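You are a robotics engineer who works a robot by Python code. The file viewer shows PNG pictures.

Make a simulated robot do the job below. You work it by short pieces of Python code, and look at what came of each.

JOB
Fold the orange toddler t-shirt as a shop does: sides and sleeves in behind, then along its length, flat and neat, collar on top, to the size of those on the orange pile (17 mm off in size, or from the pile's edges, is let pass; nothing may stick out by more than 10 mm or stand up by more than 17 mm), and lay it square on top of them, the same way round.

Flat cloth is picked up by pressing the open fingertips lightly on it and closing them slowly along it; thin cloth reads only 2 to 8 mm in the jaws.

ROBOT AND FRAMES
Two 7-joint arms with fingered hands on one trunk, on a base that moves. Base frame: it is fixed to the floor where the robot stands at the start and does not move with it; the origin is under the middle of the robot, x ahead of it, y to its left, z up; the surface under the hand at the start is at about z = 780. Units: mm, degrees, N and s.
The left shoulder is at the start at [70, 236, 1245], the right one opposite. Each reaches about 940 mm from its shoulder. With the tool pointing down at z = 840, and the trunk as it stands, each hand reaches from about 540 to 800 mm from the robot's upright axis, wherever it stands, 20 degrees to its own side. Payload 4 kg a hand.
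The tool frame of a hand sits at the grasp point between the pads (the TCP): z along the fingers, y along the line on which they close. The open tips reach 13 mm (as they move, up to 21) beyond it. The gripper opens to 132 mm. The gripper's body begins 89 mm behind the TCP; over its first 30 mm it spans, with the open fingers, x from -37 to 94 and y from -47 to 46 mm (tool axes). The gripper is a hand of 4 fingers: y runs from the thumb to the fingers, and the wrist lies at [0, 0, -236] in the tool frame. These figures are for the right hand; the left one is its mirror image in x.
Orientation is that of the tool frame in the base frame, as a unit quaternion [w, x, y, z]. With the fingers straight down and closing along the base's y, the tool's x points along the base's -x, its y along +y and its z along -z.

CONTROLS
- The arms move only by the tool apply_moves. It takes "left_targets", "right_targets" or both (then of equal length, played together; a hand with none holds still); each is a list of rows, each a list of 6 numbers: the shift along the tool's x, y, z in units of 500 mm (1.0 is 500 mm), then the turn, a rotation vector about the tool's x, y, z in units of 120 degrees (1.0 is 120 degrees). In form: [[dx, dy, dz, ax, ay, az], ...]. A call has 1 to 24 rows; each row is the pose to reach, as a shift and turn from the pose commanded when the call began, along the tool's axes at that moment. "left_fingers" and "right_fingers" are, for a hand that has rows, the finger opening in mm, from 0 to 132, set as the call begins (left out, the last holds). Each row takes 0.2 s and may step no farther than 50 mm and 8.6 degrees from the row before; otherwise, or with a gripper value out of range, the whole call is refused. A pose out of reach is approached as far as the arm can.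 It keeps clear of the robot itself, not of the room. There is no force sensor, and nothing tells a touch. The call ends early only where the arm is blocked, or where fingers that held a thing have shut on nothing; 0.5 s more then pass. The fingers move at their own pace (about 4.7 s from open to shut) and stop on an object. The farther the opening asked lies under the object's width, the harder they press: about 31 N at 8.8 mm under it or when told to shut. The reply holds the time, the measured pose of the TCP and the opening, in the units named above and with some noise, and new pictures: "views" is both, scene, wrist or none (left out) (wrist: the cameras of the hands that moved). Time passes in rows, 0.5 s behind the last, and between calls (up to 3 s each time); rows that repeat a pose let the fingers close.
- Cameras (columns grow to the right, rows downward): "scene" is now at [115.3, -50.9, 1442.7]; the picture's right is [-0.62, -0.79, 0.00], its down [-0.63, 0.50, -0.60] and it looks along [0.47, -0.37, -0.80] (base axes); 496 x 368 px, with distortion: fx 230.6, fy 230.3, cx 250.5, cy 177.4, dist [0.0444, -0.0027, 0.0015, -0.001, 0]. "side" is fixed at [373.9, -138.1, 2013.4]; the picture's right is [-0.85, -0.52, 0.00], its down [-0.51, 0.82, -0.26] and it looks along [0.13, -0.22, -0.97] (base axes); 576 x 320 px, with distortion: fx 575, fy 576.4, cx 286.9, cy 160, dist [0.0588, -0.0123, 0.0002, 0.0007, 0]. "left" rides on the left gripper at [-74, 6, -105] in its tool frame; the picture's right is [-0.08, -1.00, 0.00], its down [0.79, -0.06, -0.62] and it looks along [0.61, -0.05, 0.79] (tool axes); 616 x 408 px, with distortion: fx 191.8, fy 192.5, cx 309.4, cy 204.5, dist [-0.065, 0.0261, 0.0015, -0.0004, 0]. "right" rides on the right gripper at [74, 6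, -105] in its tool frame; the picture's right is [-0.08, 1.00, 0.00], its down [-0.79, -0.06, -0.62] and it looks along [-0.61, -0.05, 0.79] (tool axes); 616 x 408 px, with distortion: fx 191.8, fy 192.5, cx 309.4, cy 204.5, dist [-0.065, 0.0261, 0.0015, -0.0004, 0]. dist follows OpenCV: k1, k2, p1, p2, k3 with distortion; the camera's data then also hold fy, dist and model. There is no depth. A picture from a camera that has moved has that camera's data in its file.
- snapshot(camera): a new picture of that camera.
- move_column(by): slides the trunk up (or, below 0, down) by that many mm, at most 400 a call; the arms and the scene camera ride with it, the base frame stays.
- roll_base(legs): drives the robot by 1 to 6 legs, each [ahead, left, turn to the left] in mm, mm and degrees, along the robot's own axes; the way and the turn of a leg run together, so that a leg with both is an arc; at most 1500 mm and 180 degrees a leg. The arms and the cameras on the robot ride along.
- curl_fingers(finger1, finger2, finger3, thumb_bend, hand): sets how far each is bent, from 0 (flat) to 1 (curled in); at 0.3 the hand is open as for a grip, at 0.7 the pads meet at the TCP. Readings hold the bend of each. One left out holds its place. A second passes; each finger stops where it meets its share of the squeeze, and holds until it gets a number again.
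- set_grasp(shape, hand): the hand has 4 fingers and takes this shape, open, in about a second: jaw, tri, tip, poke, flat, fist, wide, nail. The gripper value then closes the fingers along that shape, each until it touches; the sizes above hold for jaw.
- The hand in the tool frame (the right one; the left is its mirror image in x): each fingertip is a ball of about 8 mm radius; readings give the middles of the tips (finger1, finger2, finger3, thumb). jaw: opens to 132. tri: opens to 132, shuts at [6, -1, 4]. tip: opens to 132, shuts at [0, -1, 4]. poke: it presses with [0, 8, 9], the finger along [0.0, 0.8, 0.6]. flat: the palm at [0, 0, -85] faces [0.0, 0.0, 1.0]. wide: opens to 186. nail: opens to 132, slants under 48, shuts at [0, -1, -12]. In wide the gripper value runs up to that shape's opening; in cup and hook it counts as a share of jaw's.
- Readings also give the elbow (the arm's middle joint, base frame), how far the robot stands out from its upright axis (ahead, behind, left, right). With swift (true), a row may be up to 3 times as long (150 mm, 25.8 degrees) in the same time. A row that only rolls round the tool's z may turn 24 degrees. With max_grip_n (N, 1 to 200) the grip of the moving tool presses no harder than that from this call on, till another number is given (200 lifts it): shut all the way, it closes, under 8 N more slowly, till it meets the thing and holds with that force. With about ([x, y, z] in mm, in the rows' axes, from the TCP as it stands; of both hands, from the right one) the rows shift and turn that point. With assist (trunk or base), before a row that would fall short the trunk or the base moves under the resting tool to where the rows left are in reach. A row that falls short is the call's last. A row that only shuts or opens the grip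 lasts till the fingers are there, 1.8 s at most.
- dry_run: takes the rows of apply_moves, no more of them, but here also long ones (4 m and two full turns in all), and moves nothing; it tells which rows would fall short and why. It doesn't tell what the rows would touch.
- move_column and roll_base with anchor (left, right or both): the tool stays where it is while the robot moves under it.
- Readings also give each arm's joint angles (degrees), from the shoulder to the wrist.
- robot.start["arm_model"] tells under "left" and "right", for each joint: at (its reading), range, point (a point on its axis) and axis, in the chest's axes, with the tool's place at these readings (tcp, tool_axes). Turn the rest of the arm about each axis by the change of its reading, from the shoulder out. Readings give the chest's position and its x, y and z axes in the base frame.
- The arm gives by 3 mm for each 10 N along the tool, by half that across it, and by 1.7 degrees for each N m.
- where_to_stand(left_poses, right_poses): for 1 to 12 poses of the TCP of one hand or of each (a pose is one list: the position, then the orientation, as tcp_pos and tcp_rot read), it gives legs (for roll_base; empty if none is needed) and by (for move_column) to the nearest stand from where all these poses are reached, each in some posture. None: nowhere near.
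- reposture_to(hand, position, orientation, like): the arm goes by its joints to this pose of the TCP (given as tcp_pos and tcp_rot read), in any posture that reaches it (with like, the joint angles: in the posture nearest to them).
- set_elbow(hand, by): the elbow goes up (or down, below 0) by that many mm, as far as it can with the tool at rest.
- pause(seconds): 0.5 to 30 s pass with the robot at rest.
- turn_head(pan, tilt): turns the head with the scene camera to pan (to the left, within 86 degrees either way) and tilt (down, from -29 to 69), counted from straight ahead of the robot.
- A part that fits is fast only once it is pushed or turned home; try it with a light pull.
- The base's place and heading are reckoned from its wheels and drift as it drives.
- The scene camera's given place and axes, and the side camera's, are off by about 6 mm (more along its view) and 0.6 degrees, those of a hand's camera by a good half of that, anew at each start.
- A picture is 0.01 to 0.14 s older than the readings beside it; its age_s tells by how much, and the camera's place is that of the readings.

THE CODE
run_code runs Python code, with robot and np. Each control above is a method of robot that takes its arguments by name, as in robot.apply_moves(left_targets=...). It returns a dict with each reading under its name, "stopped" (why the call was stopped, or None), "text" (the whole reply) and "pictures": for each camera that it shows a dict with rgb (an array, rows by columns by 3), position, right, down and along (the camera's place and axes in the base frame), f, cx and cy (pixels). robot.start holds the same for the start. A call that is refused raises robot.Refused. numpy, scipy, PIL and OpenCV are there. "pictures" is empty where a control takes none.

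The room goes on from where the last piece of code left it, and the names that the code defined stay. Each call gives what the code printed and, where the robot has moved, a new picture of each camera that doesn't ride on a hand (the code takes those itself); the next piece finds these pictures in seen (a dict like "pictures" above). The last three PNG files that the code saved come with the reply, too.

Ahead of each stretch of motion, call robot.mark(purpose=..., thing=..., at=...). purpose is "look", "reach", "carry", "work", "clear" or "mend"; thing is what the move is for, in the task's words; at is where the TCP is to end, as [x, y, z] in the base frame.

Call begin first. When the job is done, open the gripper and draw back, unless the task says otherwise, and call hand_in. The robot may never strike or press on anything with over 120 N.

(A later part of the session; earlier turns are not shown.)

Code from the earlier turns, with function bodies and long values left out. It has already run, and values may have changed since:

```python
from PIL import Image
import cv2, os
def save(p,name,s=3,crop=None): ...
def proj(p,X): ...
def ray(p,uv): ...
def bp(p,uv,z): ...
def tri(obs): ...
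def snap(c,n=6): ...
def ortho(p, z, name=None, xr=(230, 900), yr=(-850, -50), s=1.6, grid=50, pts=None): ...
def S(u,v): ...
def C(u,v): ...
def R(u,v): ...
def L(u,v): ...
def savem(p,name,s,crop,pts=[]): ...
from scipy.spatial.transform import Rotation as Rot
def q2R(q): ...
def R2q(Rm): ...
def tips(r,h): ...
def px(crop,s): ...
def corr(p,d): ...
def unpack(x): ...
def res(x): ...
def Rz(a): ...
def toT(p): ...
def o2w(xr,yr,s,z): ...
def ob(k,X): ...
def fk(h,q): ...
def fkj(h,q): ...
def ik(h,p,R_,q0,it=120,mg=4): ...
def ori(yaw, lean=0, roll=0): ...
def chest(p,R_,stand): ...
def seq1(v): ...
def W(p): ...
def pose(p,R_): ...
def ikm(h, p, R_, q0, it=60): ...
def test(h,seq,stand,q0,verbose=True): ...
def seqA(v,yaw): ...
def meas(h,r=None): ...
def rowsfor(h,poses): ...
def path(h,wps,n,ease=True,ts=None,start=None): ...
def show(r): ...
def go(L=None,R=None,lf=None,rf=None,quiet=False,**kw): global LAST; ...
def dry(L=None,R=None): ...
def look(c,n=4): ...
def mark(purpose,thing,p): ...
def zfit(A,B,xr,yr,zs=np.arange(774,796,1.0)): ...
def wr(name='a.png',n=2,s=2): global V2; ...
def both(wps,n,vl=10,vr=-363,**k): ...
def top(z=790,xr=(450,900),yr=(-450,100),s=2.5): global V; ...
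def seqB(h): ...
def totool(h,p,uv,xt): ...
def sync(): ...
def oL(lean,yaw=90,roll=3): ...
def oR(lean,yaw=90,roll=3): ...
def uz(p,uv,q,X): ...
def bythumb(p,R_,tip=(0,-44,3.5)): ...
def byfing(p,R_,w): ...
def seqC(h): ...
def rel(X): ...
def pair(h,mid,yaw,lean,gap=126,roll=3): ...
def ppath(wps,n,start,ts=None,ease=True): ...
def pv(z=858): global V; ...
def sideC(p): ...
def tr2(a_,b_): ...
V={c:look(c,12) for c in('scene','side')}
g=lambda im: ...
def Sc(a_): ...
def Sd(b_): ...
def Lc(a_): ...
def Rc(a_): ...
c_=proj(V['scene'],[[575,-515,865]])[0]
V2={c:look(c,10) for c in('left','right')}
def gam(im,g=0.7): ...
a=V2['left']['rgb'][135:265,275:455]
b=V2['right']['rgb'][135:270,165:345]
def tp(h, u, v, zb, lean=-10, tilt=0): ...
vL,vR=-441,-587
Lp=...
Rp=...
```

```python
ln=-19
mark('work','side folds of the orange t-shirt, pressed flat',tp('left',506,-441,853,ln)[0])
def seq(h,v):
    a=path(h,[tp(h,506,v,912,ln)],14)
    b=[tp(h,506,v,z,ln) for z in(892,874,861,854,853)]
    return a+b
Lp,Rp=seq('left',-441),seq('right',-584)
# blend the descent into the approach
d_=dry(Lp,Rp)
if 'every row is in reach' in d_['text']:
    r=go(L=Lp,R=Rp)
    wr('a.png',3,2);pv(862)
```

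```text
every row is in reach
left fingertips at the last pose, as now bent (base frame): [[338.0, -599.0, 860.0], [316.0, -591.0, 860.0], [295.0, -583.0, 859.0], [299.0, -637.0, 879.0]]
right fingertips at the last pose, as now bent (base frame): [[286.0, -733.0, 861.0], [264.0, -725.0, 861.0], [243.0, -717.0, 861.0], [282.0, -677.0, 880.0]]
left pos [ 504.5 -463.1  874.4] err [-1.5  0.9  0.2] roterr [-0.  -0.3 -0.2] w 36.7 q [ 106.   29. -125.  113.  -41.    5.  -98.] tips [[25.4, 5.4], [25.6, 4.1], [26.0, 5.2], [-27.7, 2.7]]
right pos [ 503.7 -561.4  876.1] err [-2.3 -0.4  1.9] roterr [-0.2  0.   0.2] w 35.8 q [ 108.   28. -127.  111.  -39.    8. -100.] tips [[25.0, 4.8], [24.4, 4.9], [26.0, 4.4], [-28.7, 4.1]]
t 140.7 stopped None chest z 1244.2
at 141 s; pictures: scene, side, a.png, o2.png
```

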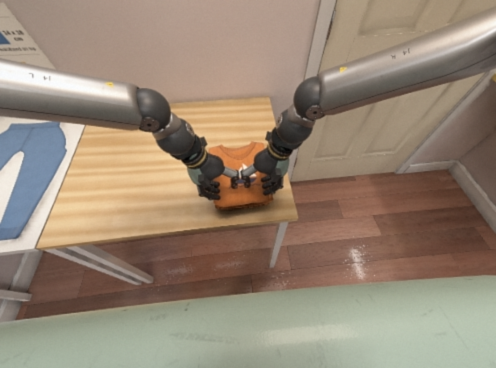

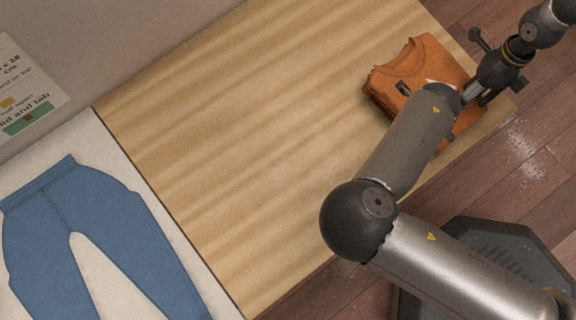

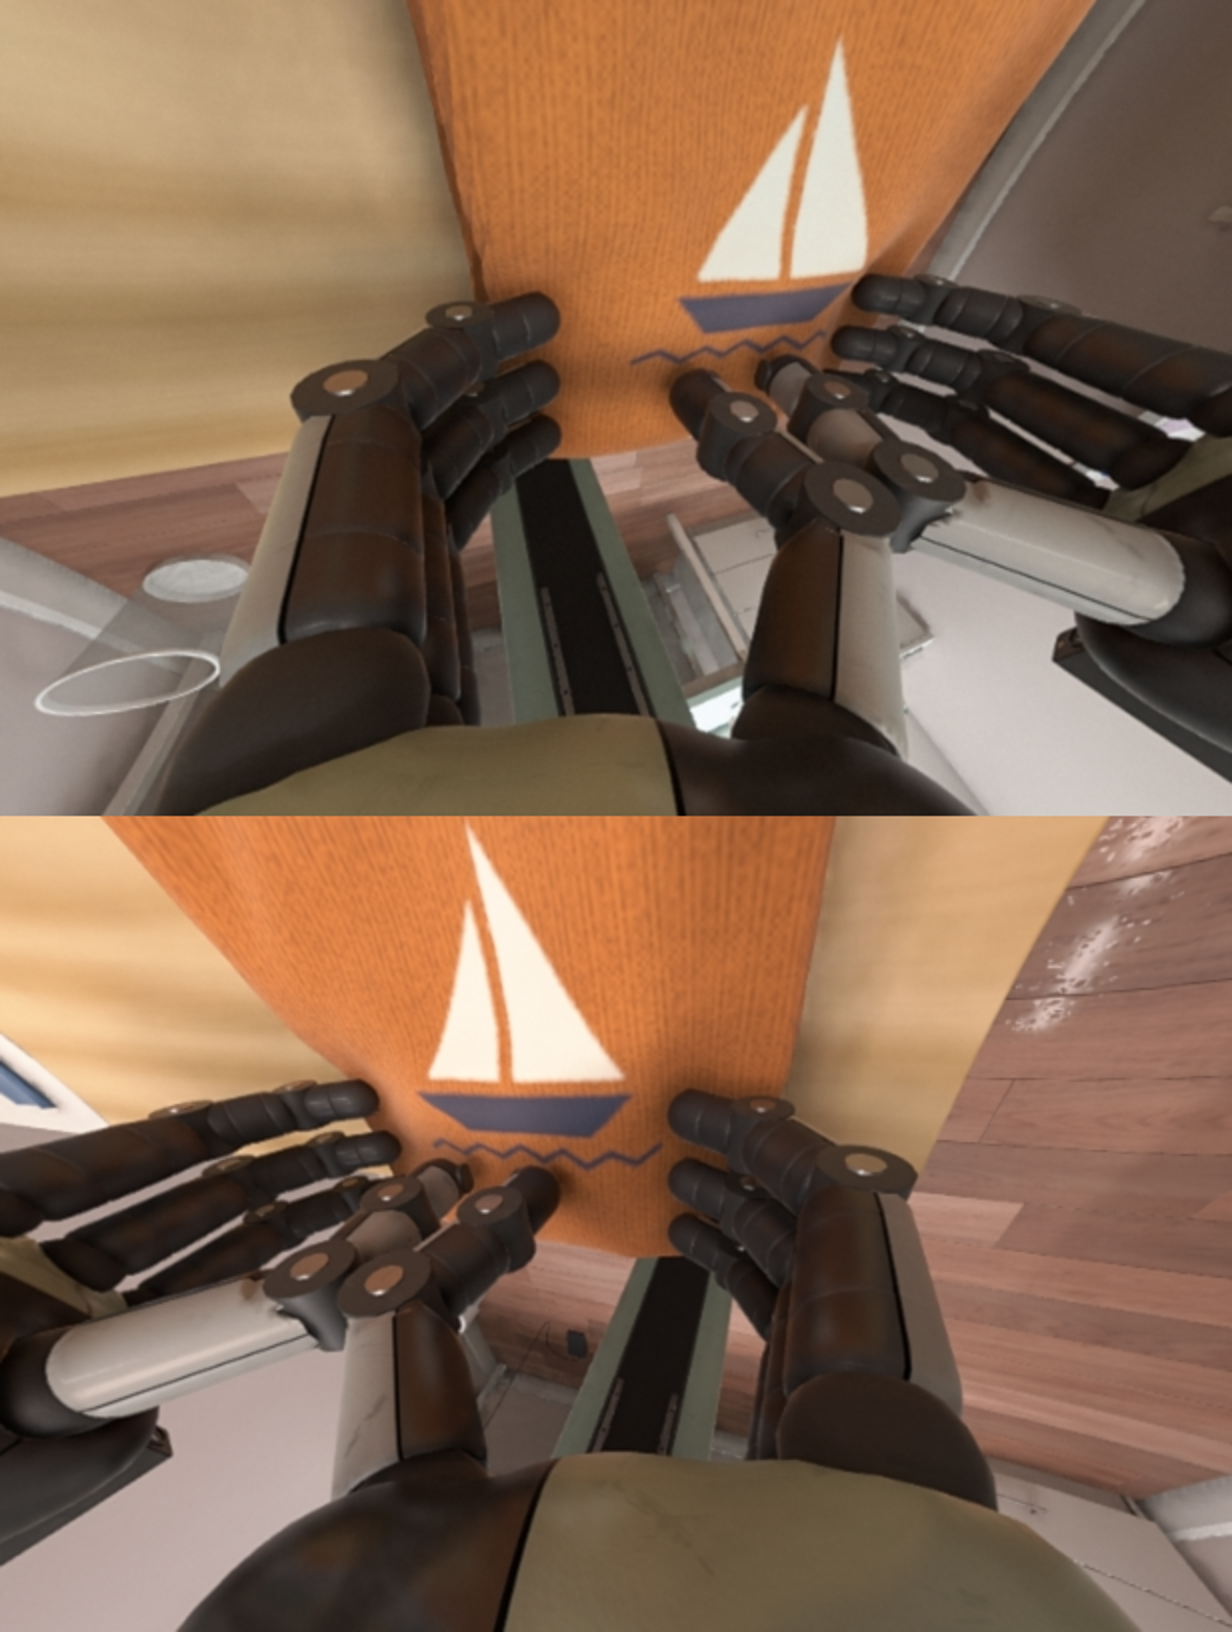

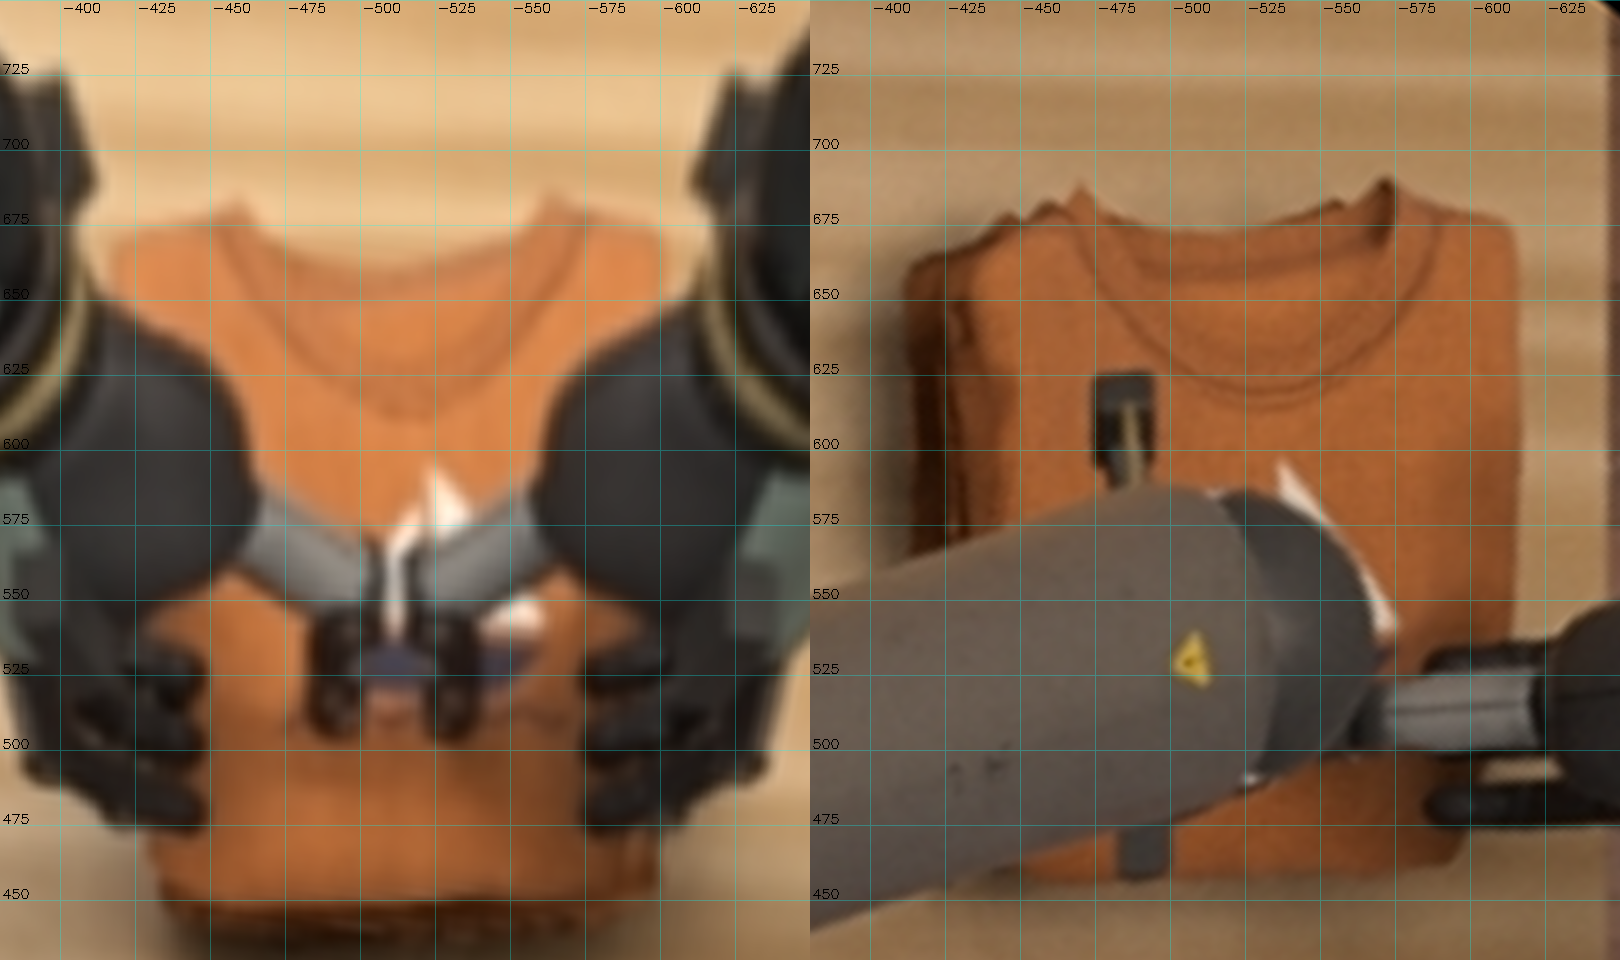

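```python
mark('work','side folds of the orange t-shirt, pressed flat',tp('left',568,-438,900,ln)[0])
r=go(L=[tp('left',506,-441,z,ln) for z in(849,846)],R=[tp('right',506,-584,z,ln) for z in(851,850)])
def hop(h,u0,v0,u1,v1,ztop=900):
    return [tp(h,u0,v0,866,ln),tp(h,u0+2,v0,886,ln),tp(h,u0+(u1-u0)*.3,v0+(v1-v0)*.3,ztop,ln),tp(h,u0+(u1-u0)*.75,v0+(v1-v0)*.75,ztop+3,ln),tp(h,u1,v1,ztop,ln)]
r=go(L=hop('left',506,-441,568,-437),R=hop('right',506,-584,568,-589))
wr('a.png',3,2);pv(862)
```

```text
left pos [ 504.9 -462.5  871.4] err [-1.1  1.5  4.2] roterr [ 0.3 -0.5 -0.2] w 36.4 q [ 105.   29. -125.  112.  -41.    4.  -98.] tips [[24.6, 5.3], [24.9, 5.0], [24.9, 4.5], [-27.7, 2.7]]
right pos [ 503.5 -560.9  874.7] err [-2.5  0.1  3.5] roterr [-0.3 -0.   0.2] w 36.4 q [ 107.   28. -127.  111.  -39.    8. -100.] tips [[26.9, 5.0], [26.2, 5.8], [26.0, 4.4], [-28.7, 4.1]]
t 142.1 stopped None chest z 1244.3
left pos [ 565.8 -459.3  920.8] err [-2.2  0.7 -0.4] roterr [-0.1 -0.1 -0.1] w 36.9 q [ 110.   28. -124.  103.  -44.   16. -101.] tips [[26.3, 5.1], [25.8, 5.1], [25.5, 5.8], [-27.7, 2.7]]
right pos [ 565.5 -566.   922.2] err [-2.5  0.1  1. ] roterr [0.  0.2 0.2] w 34.9 q [ 111.   26. -125.  101.  -42.   19. -104.] tips [[26.6, 6.0], [25.2, 6.4], [26.3, 6.3], [-28.7, 4.1]]
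t 143.6 stopped None chest z 1245.0
at 144 s; pictures: scene, side, a.png, o2.png
```

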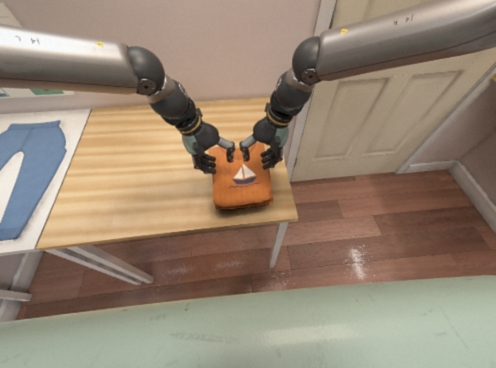

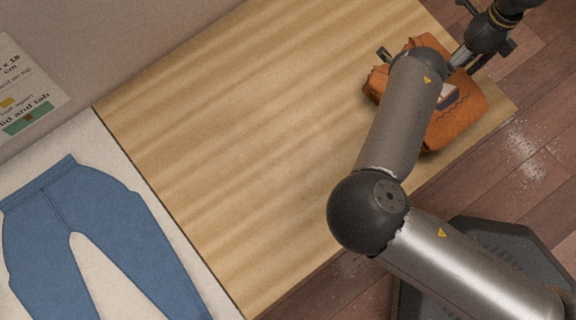

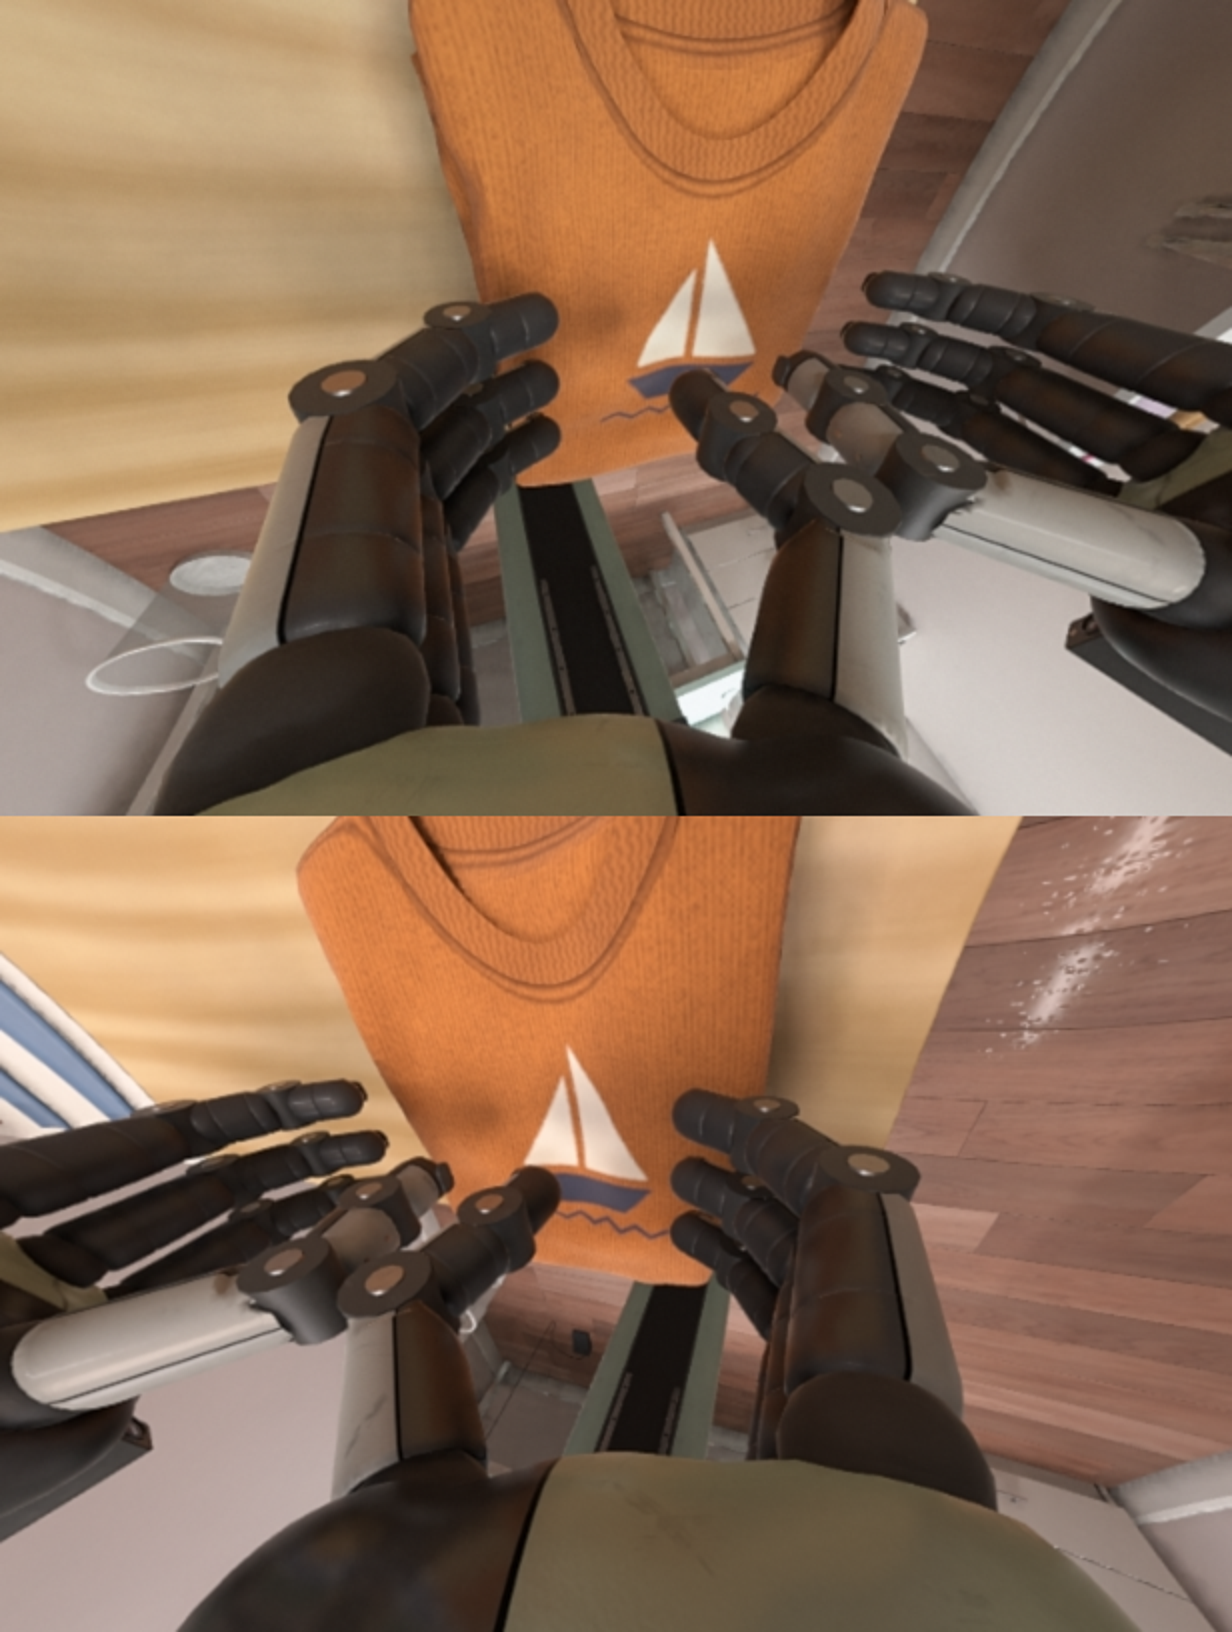

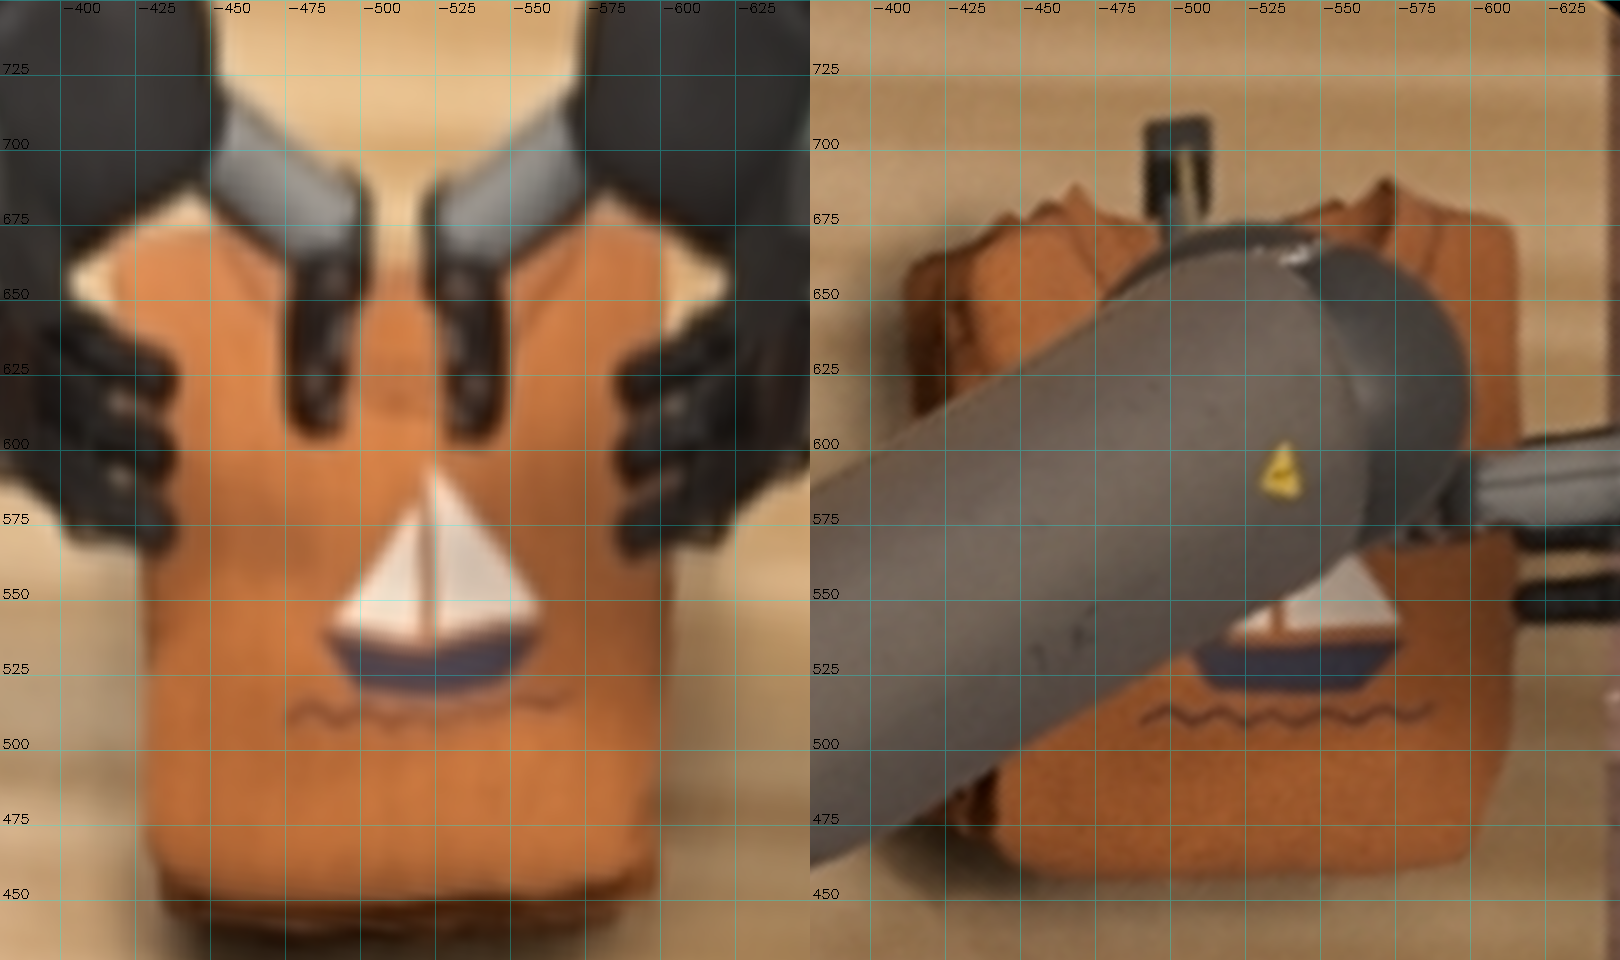

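```python
from scipy import ndimage as ndi
def sweep(A,B,xr=(450,700),yr=(-620,-405),zs=np.arange(836,900,1.),s=1.5,win=6,off=np.zeros(3)):
    B=dict(B);B['position']=B['position']+off
    def prep(p):
        g=np.log(p['rgb'].astype(np.float32).mean(2)+5)
        h=cv2.GaussianBlur(g,(0,0),0.6)-cv2.GaussianBlur(g,(0,0),2.5)
        rgb=p['rgb'].astype(float);m=((rgb[...,0]>110)&(rgb[...,0]>1.35*rgb[...,1]))|(rgb.min(2)>170)
        m=ndi.binary_erosion(m,iterations=2)
        h=np.clip(h,-.03,.03)*m
        q=dict(p);q['rgb']=np.dstack([h,m.astype(np.float32)]).astype(np.float32);return q
    a,b=prep(A),prep(B);C=[]
    G=lambda x:cv2.GaussianBlur(x,(0,0),win*s)
    for z in zs:
        x=ortho(a,z,None,xr,yr,s,0);y=ortho(b,z,None,xr,yr,s,0)
        m=np.clip(x[...,1]*y[...,1],0,1);x=x[...,0]*m;y=y[...,0]*m
        C.append(G(x*y)/np.sqrt(G(x*x)*G(y*y)+1e-11)*(G(m)>.4))
    C=np.array(C);return zs[C.argmax(0)],C.max(0)
V2={c:look(c,10) for c in('left','right')};VA=V2
best=[]
for du in(-4,-3,-2,-1,0,1,2,3,4):
    Z,Q=sweep(V2['left'],V2['right'],zs=np.arange(845,895,1.),s=1,off=np.array([du,0,0.]));best.append((Q[Q>0].mean(),du))
print(best)
du=max(best)[1]
Z,Q=sweep(V2['left'],V2['right'],off=np.array([du,0,0.]))
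def table(Z,Q,xr=(450,700),yr=(-620,-405),s=1.5,th=.3):
    vs=np.arange(-420,-611,-10)
    print('    ',' '.join('%4d'%v for v in vs))
    for u in range(680,455,-10):
        print(u,' ',' '.join(('%4d'%Z[int((xr[1]-u)*s),int((yr[1]-v)*s)] if Q[int((xr[1]-u)*s),int((yr[1]-v)*s)]>th else '   .') for v in vs))
table(Z,Q)
def zimg(Z,Q,name,th=.25):
    im=cv2.applyColorMap(np.clip((Z-845)*255/50,0,255).astype(np.uint8),cv2.COLORMAP_TURBO)[...,::-1].copy();im[Q<th]=0
    Image.fromarray(cv2.resize(im,None,fx=2.5,fy=2.5,interpolation=cv2.INTER_NEAREST)).save(name)
zimg(Z,Q,'z.png')
```

```text
[(np.float32(0.36158878), -4), (np.float32(0.33483917), -3), (np.float32(0.32496879), -2), (np.float32(0.30040076), -1), (np.float32(0.29161727), 0), (np.float32(0.27812004), 1), (np.float32(0.27412292), 2), (np.float32(0.2660837), 3), (np.float32(0.2619702), 4)]
     -420 -430 -440 -450 -460 -470 -480 -490 -500 -510 -520 -530 -540 -550 -560 -570 -580 -590 -600 -610
680      .    .    .    .    .    .    .    .    .    .    .    .    .    .    .    .    .    .    .    .
670      .    .    .    .    .    .    .    .    .    .    .    .    .    .    .    .    .    .    .    .
660      .    .    .  857  856    .    .    .    .    .  859  857  857    .    .  865    .    .    .    .
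650      .    .    .    .  857  855    .    .    .    .    .    .    .    .    .  866    .    .    .    .
640      .    .    .    .    .  856  855  851  851  851    .  860    .    .  866  866    .    .    .    .
630      .    .    .    .    .    .  855  854  851  848    .  862  862    .  866    .    .    .    .    .
620      .    .    .    .    .    .  854  854  852  852    .  862  862  863    .    .    .    .    .    .
610    871    .    .    .    .    .    .  853  853  852    .  862  862    .    .    .    .    .    .    .
600    869    .    .    .    .    .    .    .    .    .    .  858    .    .    .    .    .    .    .  843
590    869    .    .    .    .    .    .    .    .  857  857  858  858  898    .    .    .  891    .    .
580      .    .    .    .  899    .    .    .  857  857  857    .  859    .    .    .  887    .    .    .
570      .    .    .    .  894  874  862  880  857  857    .    .  861  862  866    .  892    .    .    .
560      .    .    .    .    .  867  862  859  858  858  879  881    .  865  866  866  889    .    .    .
550      .    .    .  872  871  893  862  860  859  858  879  858  863    .  866  866  864    .    .    .
540      .    .    .  871  871  892  885  861  861  860  836  858  859    .  867  866    .    .    .    .
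530      .    .    .  872  853  890  876    .    .    .  836  836    .    .    .  868    .    .    .    .
520      .    .    .  872  852  848    .    .    .    .    .    .    .    .  868  867    .    .    .    .
510      .    .    .    .    .    .    .    .    .    .    .    .    .    .    .  866    .    .    .    .
500      .    .    .    .    .    .    .    .    .  862    .    .    .    .    .    .    .    .    .    .
490      .    .    .    .    .    .    .    .  849  875  842    .    .    .    .    .    .    .    .    .
480      .    .    .    .    .    .    .  842  864  864  844  862    .    .    .    .    .    .    .    .
470      .    .    .    .    .    .    .  841  863  863  859  856    .    .    .    .    .    .    .    .
460      .    .    .    .    .    .    .  848  840  854  854  849  842    .    .    .    .    .    .    .
at 144 s; pictures: z.png
```

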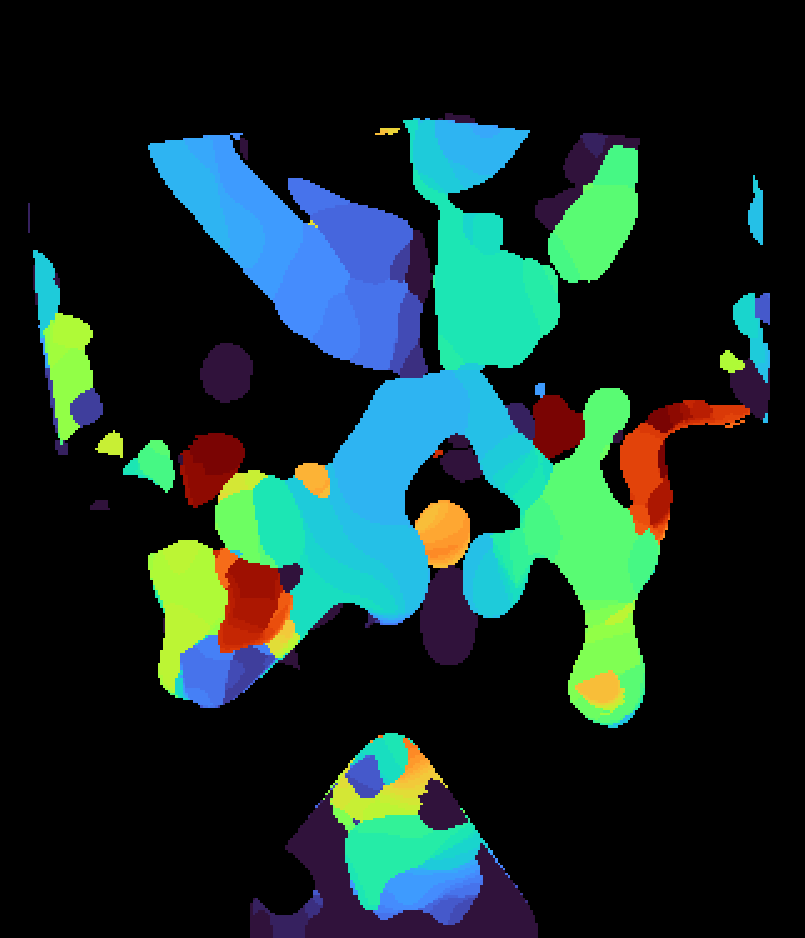

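```python
ims=[ortho(V2[k],860,None,xr=(450,700),yr=(-620,-405),s=4,grid=25) for k in('left','right')]
Image.fromarray(np.hstack(ims)).save('o2.png')
best=[]
for du in(-10,-9,-8,-7,-6,-5,-4):
    Z,Q=sweep(V2['left'],V2['right'],zs=np.arange(845,895,1.),s=1,off=np.array([du,0,0.]));best.append((round(float(Q[Q>0].mean()),3),du))
print(best)
print(V2['left']['position'],V2['right']['position'])
```

```text
[(0.291, -10), (0.296, -9), (0.299, -8), (0.334, -7), (0.443, -6), (0.445, -5), (0.362, -4)]
[ 635.55466067 -421.7354583  1016.17725742] [ 638.33187505 -606.8432721  1020.54324082]
at 144 s; pictures: o2.png
```

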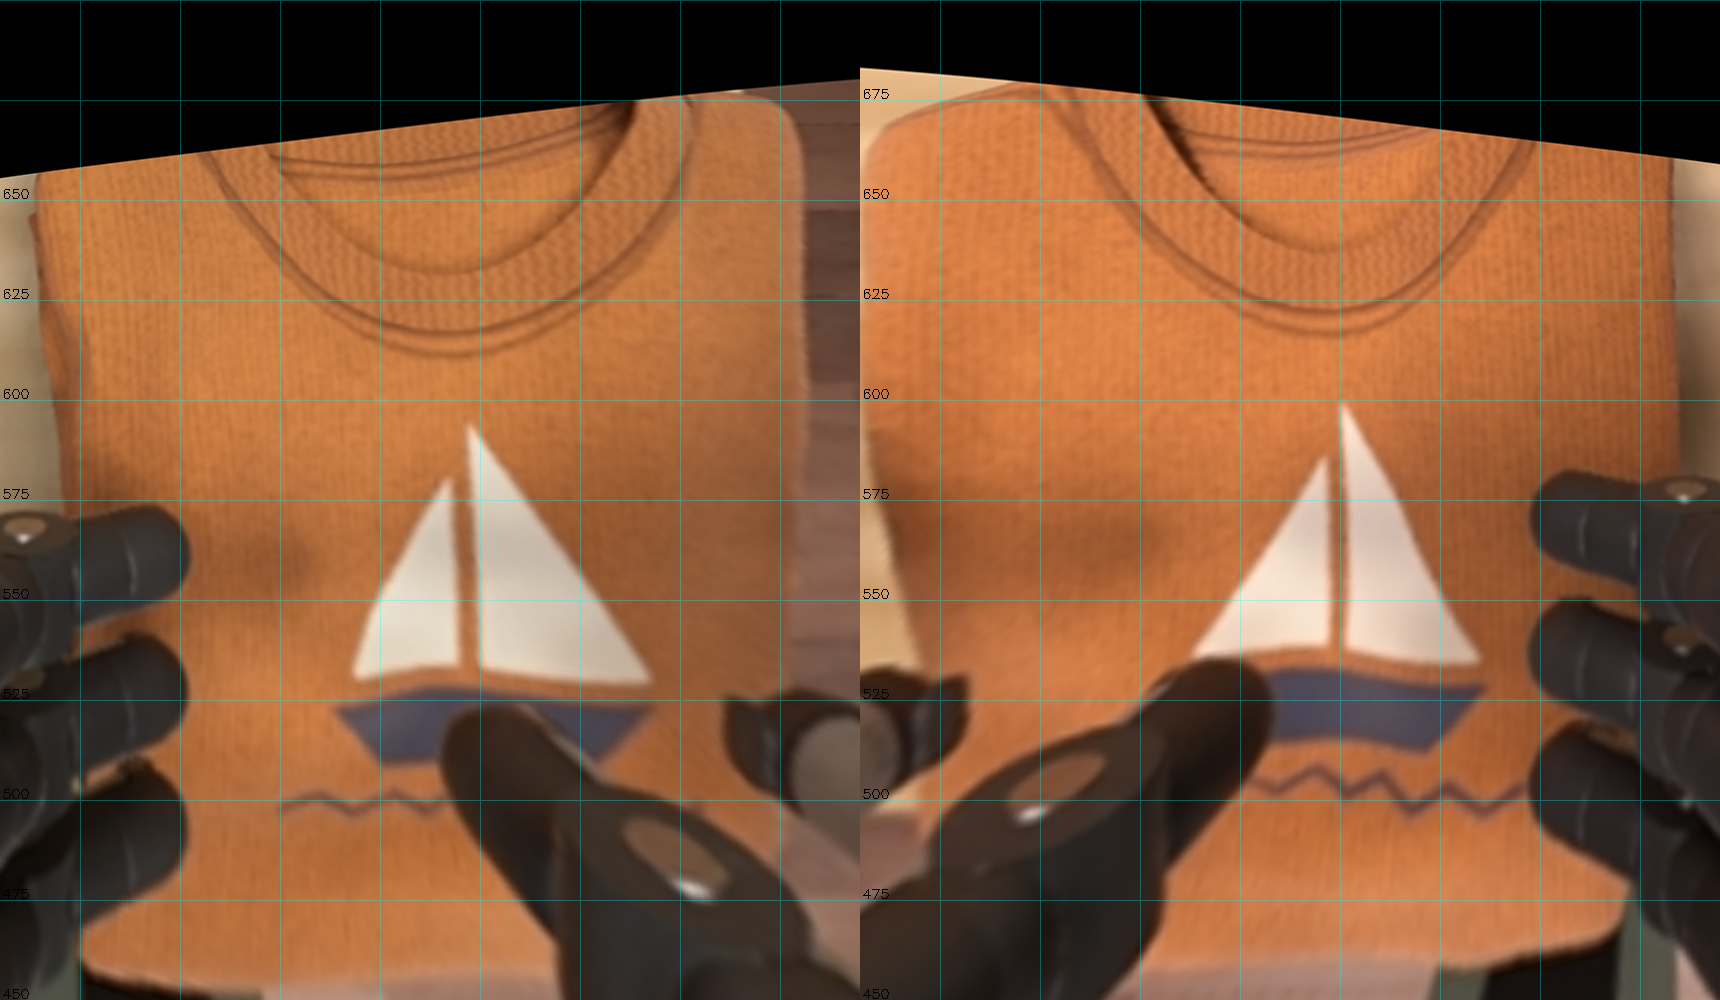

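```python
Z,Q=sweep(V2['left'],V2['right'],off=np.array([-5.5,0,0.]),zs=np.arange(840,900,.5))
table(Z,Q);zimg(Z,Q,'z.png')
```

```text
-420 -430 -440 -450 -460 -470 -480 -490 -500 -510 -520 -530 -540 -550 -560 -570 -580 -590 -600 -610
680      .    .    .    .    .    .    .    .    .    .    .    .    .    .    .    .    .    .    .    .
670      .    .    .    .    .    .    .    .  842  843    .    .    .    .    .    .    .    .    .    .
660      .    .    .  857  857  857  842  842  842  849  850  851  852  863  864  864    .    .    .    .
650      .    .    .    .  857  857    .  854  852  852  852    .    .    .  864  865  864  863    .    .
640      .    .    .    .  858  858  858  854  854  852  853  857    .    .  865  865  864  864    .    .
630      .    .    .    .    .  858  856  855  854  854  855  856    .    .  865  865  865  864    .    .
620    859    .    .    .    .    .  856  855  855  855  855  856  859    .  865  866  865  864    .    .
610    870    .    .    .  865  861  859  857  856  856  856  857  859    .  866  866  865  864    .    .
600    869    .    .    .  866    .  860  858  857  856  856  858    .  863  866  866  865    .    .  857
590    848  848    .  870  866  865  860  858  857  857  856  858  860  863  866  866    .    .    .    .
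580      .    .  873  870  899  863  860  858  857  856  856    .  860  862  866  866  887    .    .    .
570      .  845    .  870  870  866  862  858  857  856    .    .  861  866  866  866  887    .    .    .
560      .    .    .  871  870  866  862  859  857  857  877  881    .  865  866  866  890    .    .    .
550      .    .    .  871  871  893  862  859  858  857  880  858  863    .  866  866  864    .    .    .
540      .    .    .  871  871  892  883  861  860  858    .  858  859    .  867  867    .    .    .    .
530      .    .    .  872  853  889  882    .    .    .    .    .    .    .    .  868    .    .    .    .
520      .    .    .  871  852  848    .    .    .    .    .    .    .    .  867  866    .    .    .    .
510      .    .    .    .  848    .    .    .    .    .    .    .    .    .    .  866    .    .    .    .
500      .    .    .    .    .    .    .    .    .  883    .    .    .    .    .    .    .    .    .    .
490      .    .    .    .    .    .    .    .  846  846  843    .    .    .    .    .    .    .    .    .
480      .    .    .    .    .    .    .  843  846  846  844  843    .    .    .    .    .    .    .    .
470      .    .    .    .    .    .    .  841  862  862  843  843    .    .    .    .    .    .    .    .
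460      .    .    .    .    .    .    .  841  840  852  842  844  843    .    .    .    .    .    .    .
at 144 s; pictures: z.png
```

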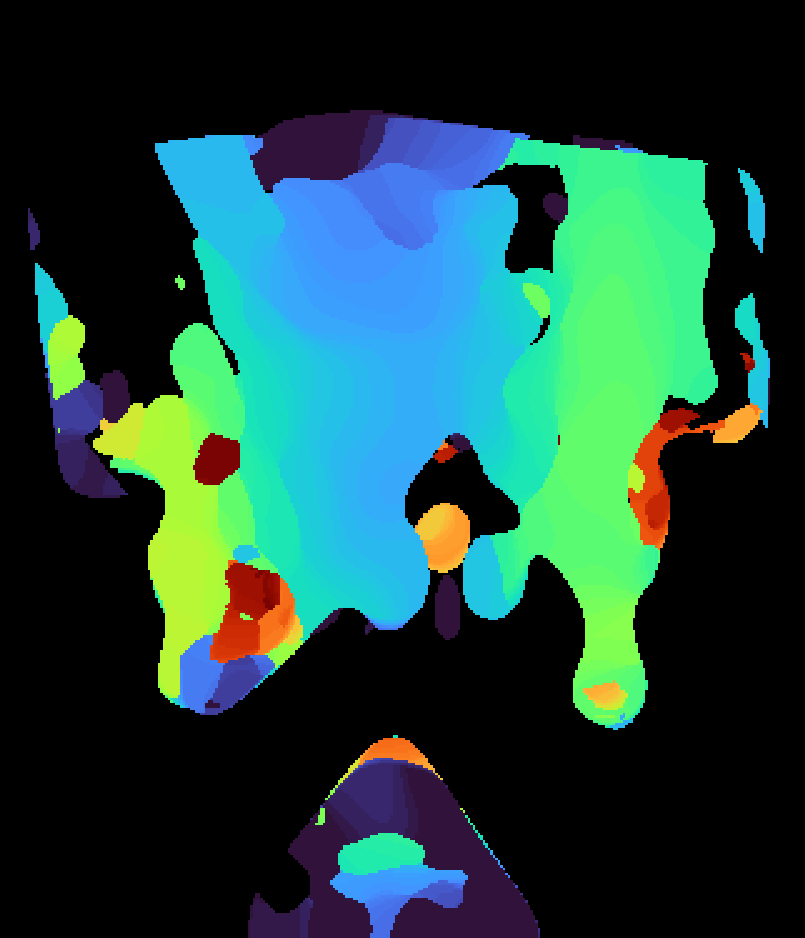

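```python
mark('work','side folds of the orange t-shirt, pressed flat',tp('left',628,-434,846,ln)[0])
def dn(h,u,v,z1): return [tp(h,u,v,z,ln) for z in(886,870,z1+10,z1+3,z1,z1)]
Lp=dn('left',568,-437,846)+hop('left',568,-437,629,-434,896)+dn('left',629,-434,846)[1:]
Rp=dn('right',568,-589,849)+hop('right',568,-589,629,-590,896)+dn('right',629,-590,849)[1:]
Lp[-5:]=[tp('left',629,-434,z,ln) for z in(880,864,853,848,846)];Rp[-5:]=[tp('right',629,-590,z,ln) for z in(880,865,855,851,849)]
d_=dry(Lp,Rp)
if 'every row is in reach' in d_['text']:
    r=go(L=Lp,R=Rp)
    wr('a.png',3,2)
```

```text
every row is in reach
left fingertips at the last pose, as now bent (base frame): [[455.0, -636.0, 854.0], [434.0, -628.0, 853.0], [412.0, -620.0, 853.0], [416.0, -674.0, 873.0]]
right fingertips at the last pose, as now bent (base frame): [[399.0, -782.0, 856.0], [378.0, -773.0, 856.0], [356.0, -765.0, 856.0], [395.0, -726.0, 876.0]]
left pos [ 628.3 -455.6  872. ] err [-0.7  1.3  4.8] roterr [ 0.1 -0.3 -0. ] w 36.4 q [ 103.   21. -126.   85.  -41.   21. -109.] tips [[25.3, 4.8], [24.2, 4.0], [23.7, 3.3], [-27.7, 2.7]]
right pos [ 627.1 -566.7  874. ] err [-1.9  0.3  3.8] roterr [-0.2 -0.1  0.1] w 35.6 q [ 102.   20. -125.   83.  -43.   22. -113.] tips [[25.1, 5.5], [25.0, 4.4], [25.7, 4.7], [-28.7, 4.1]]
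t 147.3 stopped None chest z 1245.0
at 147 s; pictures: scene, side, a.png
```

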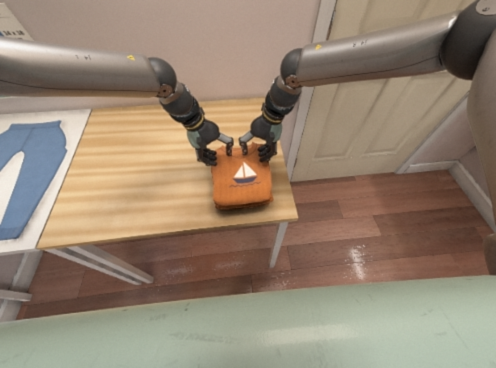

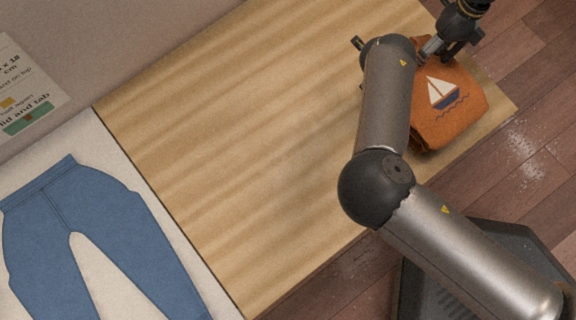

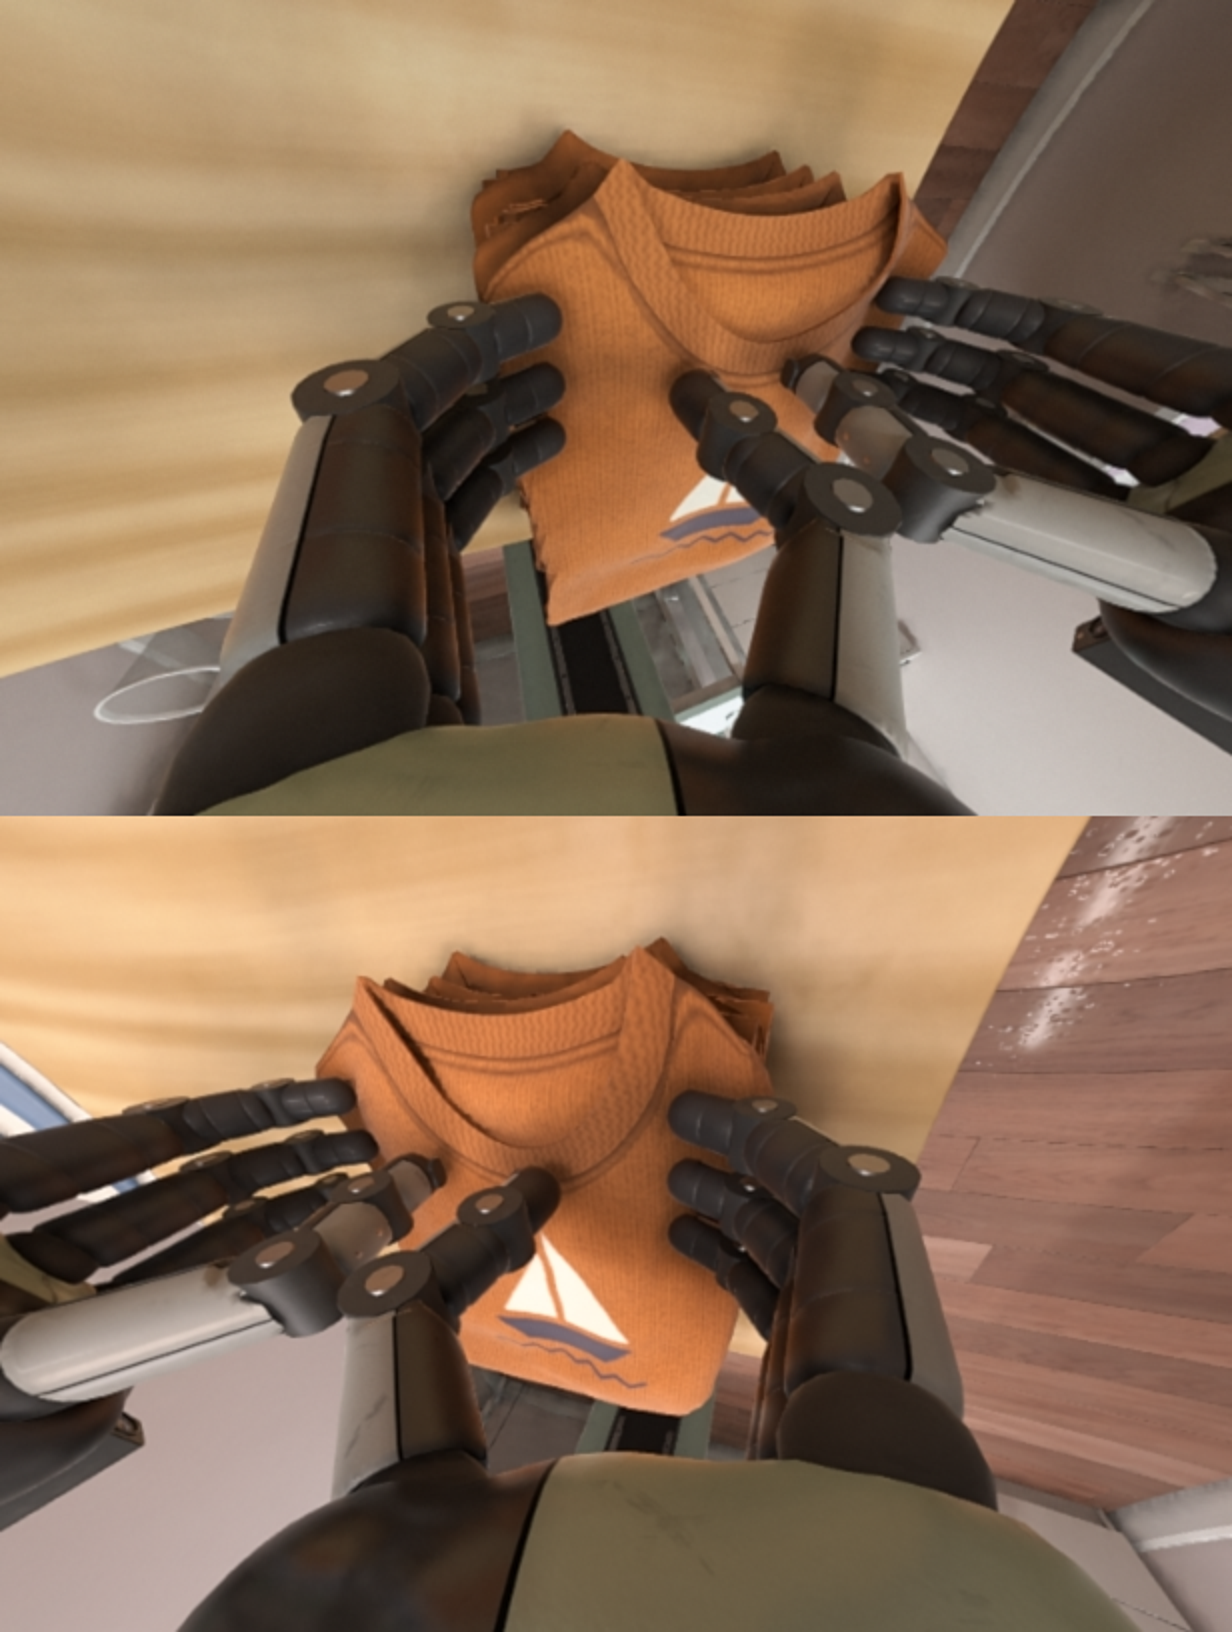

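```python
mark('clear','orange t-shirt',tp('left',575,-425,915,ln)[0])
def up(h,u0,v0,u1,v1,z1): return [tp(h,u0,v0,860,ln),tp(h,u0,v0,880,ln),tp(h,u0+(u1-u0)*.2,v0+(v1-v0)*.2,z1-15,ln),tp(h,u0+(u1-u0)*.6,v0+(v1-v0)*.6,z1-4,ln),tp(h,u1,v1,z1,ln)]
r=go(L=up('left',629,-434,575,-428,915),R=up('right',629,-590,575,-596,915))
V2={c:look(c,10) for c in('left','right')};VB=V2
Image.fromarray(np.vstack([V2['left']['rgb'],V2['right']['rgb']])).resize((1232,1632),Image.BICUBIC).save('a.png')
def auto(V2,dus=np.arange(-8,-2.9,1.)):
    best=[]
    for du in dus:
        Z,Q=sweep(V2['left'],V2['right'],zs=np.arange(845,885,1.),s=1,off=np.array([du,0,0.]));best.append((round(float(Q[Q>0].mean()),3),du))
    print(best);q=np.array(best);i=int(np.clip(q[:,0].argmax(),1,len(q)-2));a,b,c=q[i-1:i+2,0]
    return q[i,1]+np.clip(.5*(a-c)/(a-2*b+c-1e-9),-1,1)
du=auto(V2);print(du)
Z,Q=sweep(V2['left'],V2['right'],off=np.array([du,0,0.]),zs=np.arange(840,892,.5))
table(Z,Q,th=.25);zimg(Z,Q,'z.png',.2)
```

```text
left pos [ 574.  -450.4  935.7] err [-1.   0.6 -0.5] roterr [-0.2 -0.2 -0.1] w 36.4 q [ 112.   28. -124.  102.  -44.   18. -102.] tips [[25.5, 6.1], [26.5, 6.3], [25.9, 5.4], [-27.7, 2.7]]
right pos [ 573.3 -573.1  936.5] err [-1.7 -0.   0.3] roterr [0.1 0.1 0.1] w 35.5 q [ 111.   28. -122.  100.  -46.   20. -106.] tips [[26.2, 5.1], [26.0, 5.6], [25.7, 4.7], [-28.7, 4.1]]
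t 149.0 stopped None chest z 1245.2
[(0.31, np.float64(-8.0)), (0.339, np.float64(-7.0)), (0.449, np.float64(-6.0)), (0.491, np.float64(-5.0)), (0.404, np.float64(-4.0)), (0.351, np.float64(-3.0))]
-5.174418603299081
     -420 -430 -440 -450 -460 -470 -480 -490 -500 -510 -520 -530 -540 -550 -560 -570 -580 -590 -600 -610
680      .    .    .    .    .    .    .    .    .    .    .    .    .    .    .    .    .    .    .    .
670      .    .  856  852  851  850  841  841  841  841  848  848  849  850  851  862  860  850    .    .
660      .    .  856  853  853  850  840  841  841  841  848  848  849  851  863  843  861  859    .    .
650      .    .    .    .  853  853  851  851  851  848  850  849    .  862  863  863  862  859  859  854
640    840    .  864    .  854  854  854  852  852  852  850  855  858  861  863  863  862    .    .  855
630    840  866  866  865  862  855  854  853  853  853  854  855  858  861  863  863    .  858  858  854
620      .  866  866  865  862  859  854  854  854  854  854  857  858  860  863  864    .  858  857    .
610    843  867  866  861  861  860  859  857  856  856  856  857  858  861  864  864    .    .  857  851
600    856  866  864  862  861  861  860  859  858  857  856  857  860  863  864  864    .    .  855  854
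590    856    .  863  863  862  861  860  859  857  856  856  858  860  863  865  864    .    .    .  854
580    851  848  854  863  863  862  860  858  856  856  856  840  860  863  865  865  884    .    .  854
570      .  842    .  863  863  862  860  858  856  855    .    .  862  865  865  865  884    .    .    .
560      .    .    .  865  863  863  861  859  857  856  878  857  863  865  865  864  863    .    .    .
550      .    .  858  865  864  864  863  858  857  857  856  857  864  865  865  864  881    .    .    .
540      .    .  857  865  865  864  888  859  858  857    .    .  865  865  866  866  882    .    .    .
530      .    .    .  849  866  890  872    .    .    .    .    .    .  891    .  866  881    .    .    .
520      .    .    .  855  843  843    .    .    .    .    .    .    .    .  866  865  881    .    .    .
510      .    .    .  855  843    .    .    .    .    .    .    .    .    .  866  853  854    .    .    .
500      .    .    .    .    .    .    .    .    .  881    .    .    .    .    .  851    .    .    .    .
490      .    .    .    .    .    .    .    .  845  845  843    .    .    .    .    .    .    .    .    .
480      .    .    .    .    .    .    .  841  844  845  843    .    .    .    .    .    .    .    .    .
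470      .    .    .    .    .    .    .  862  862  862  840  840    .    .    .    .    .    .    .    .
460      .    .    .    .    .    .    .  847  853  853  852  852  840    .    .    .    .    .    .    .
at 149 s; pictures: scene, side, a.png, z.png
```

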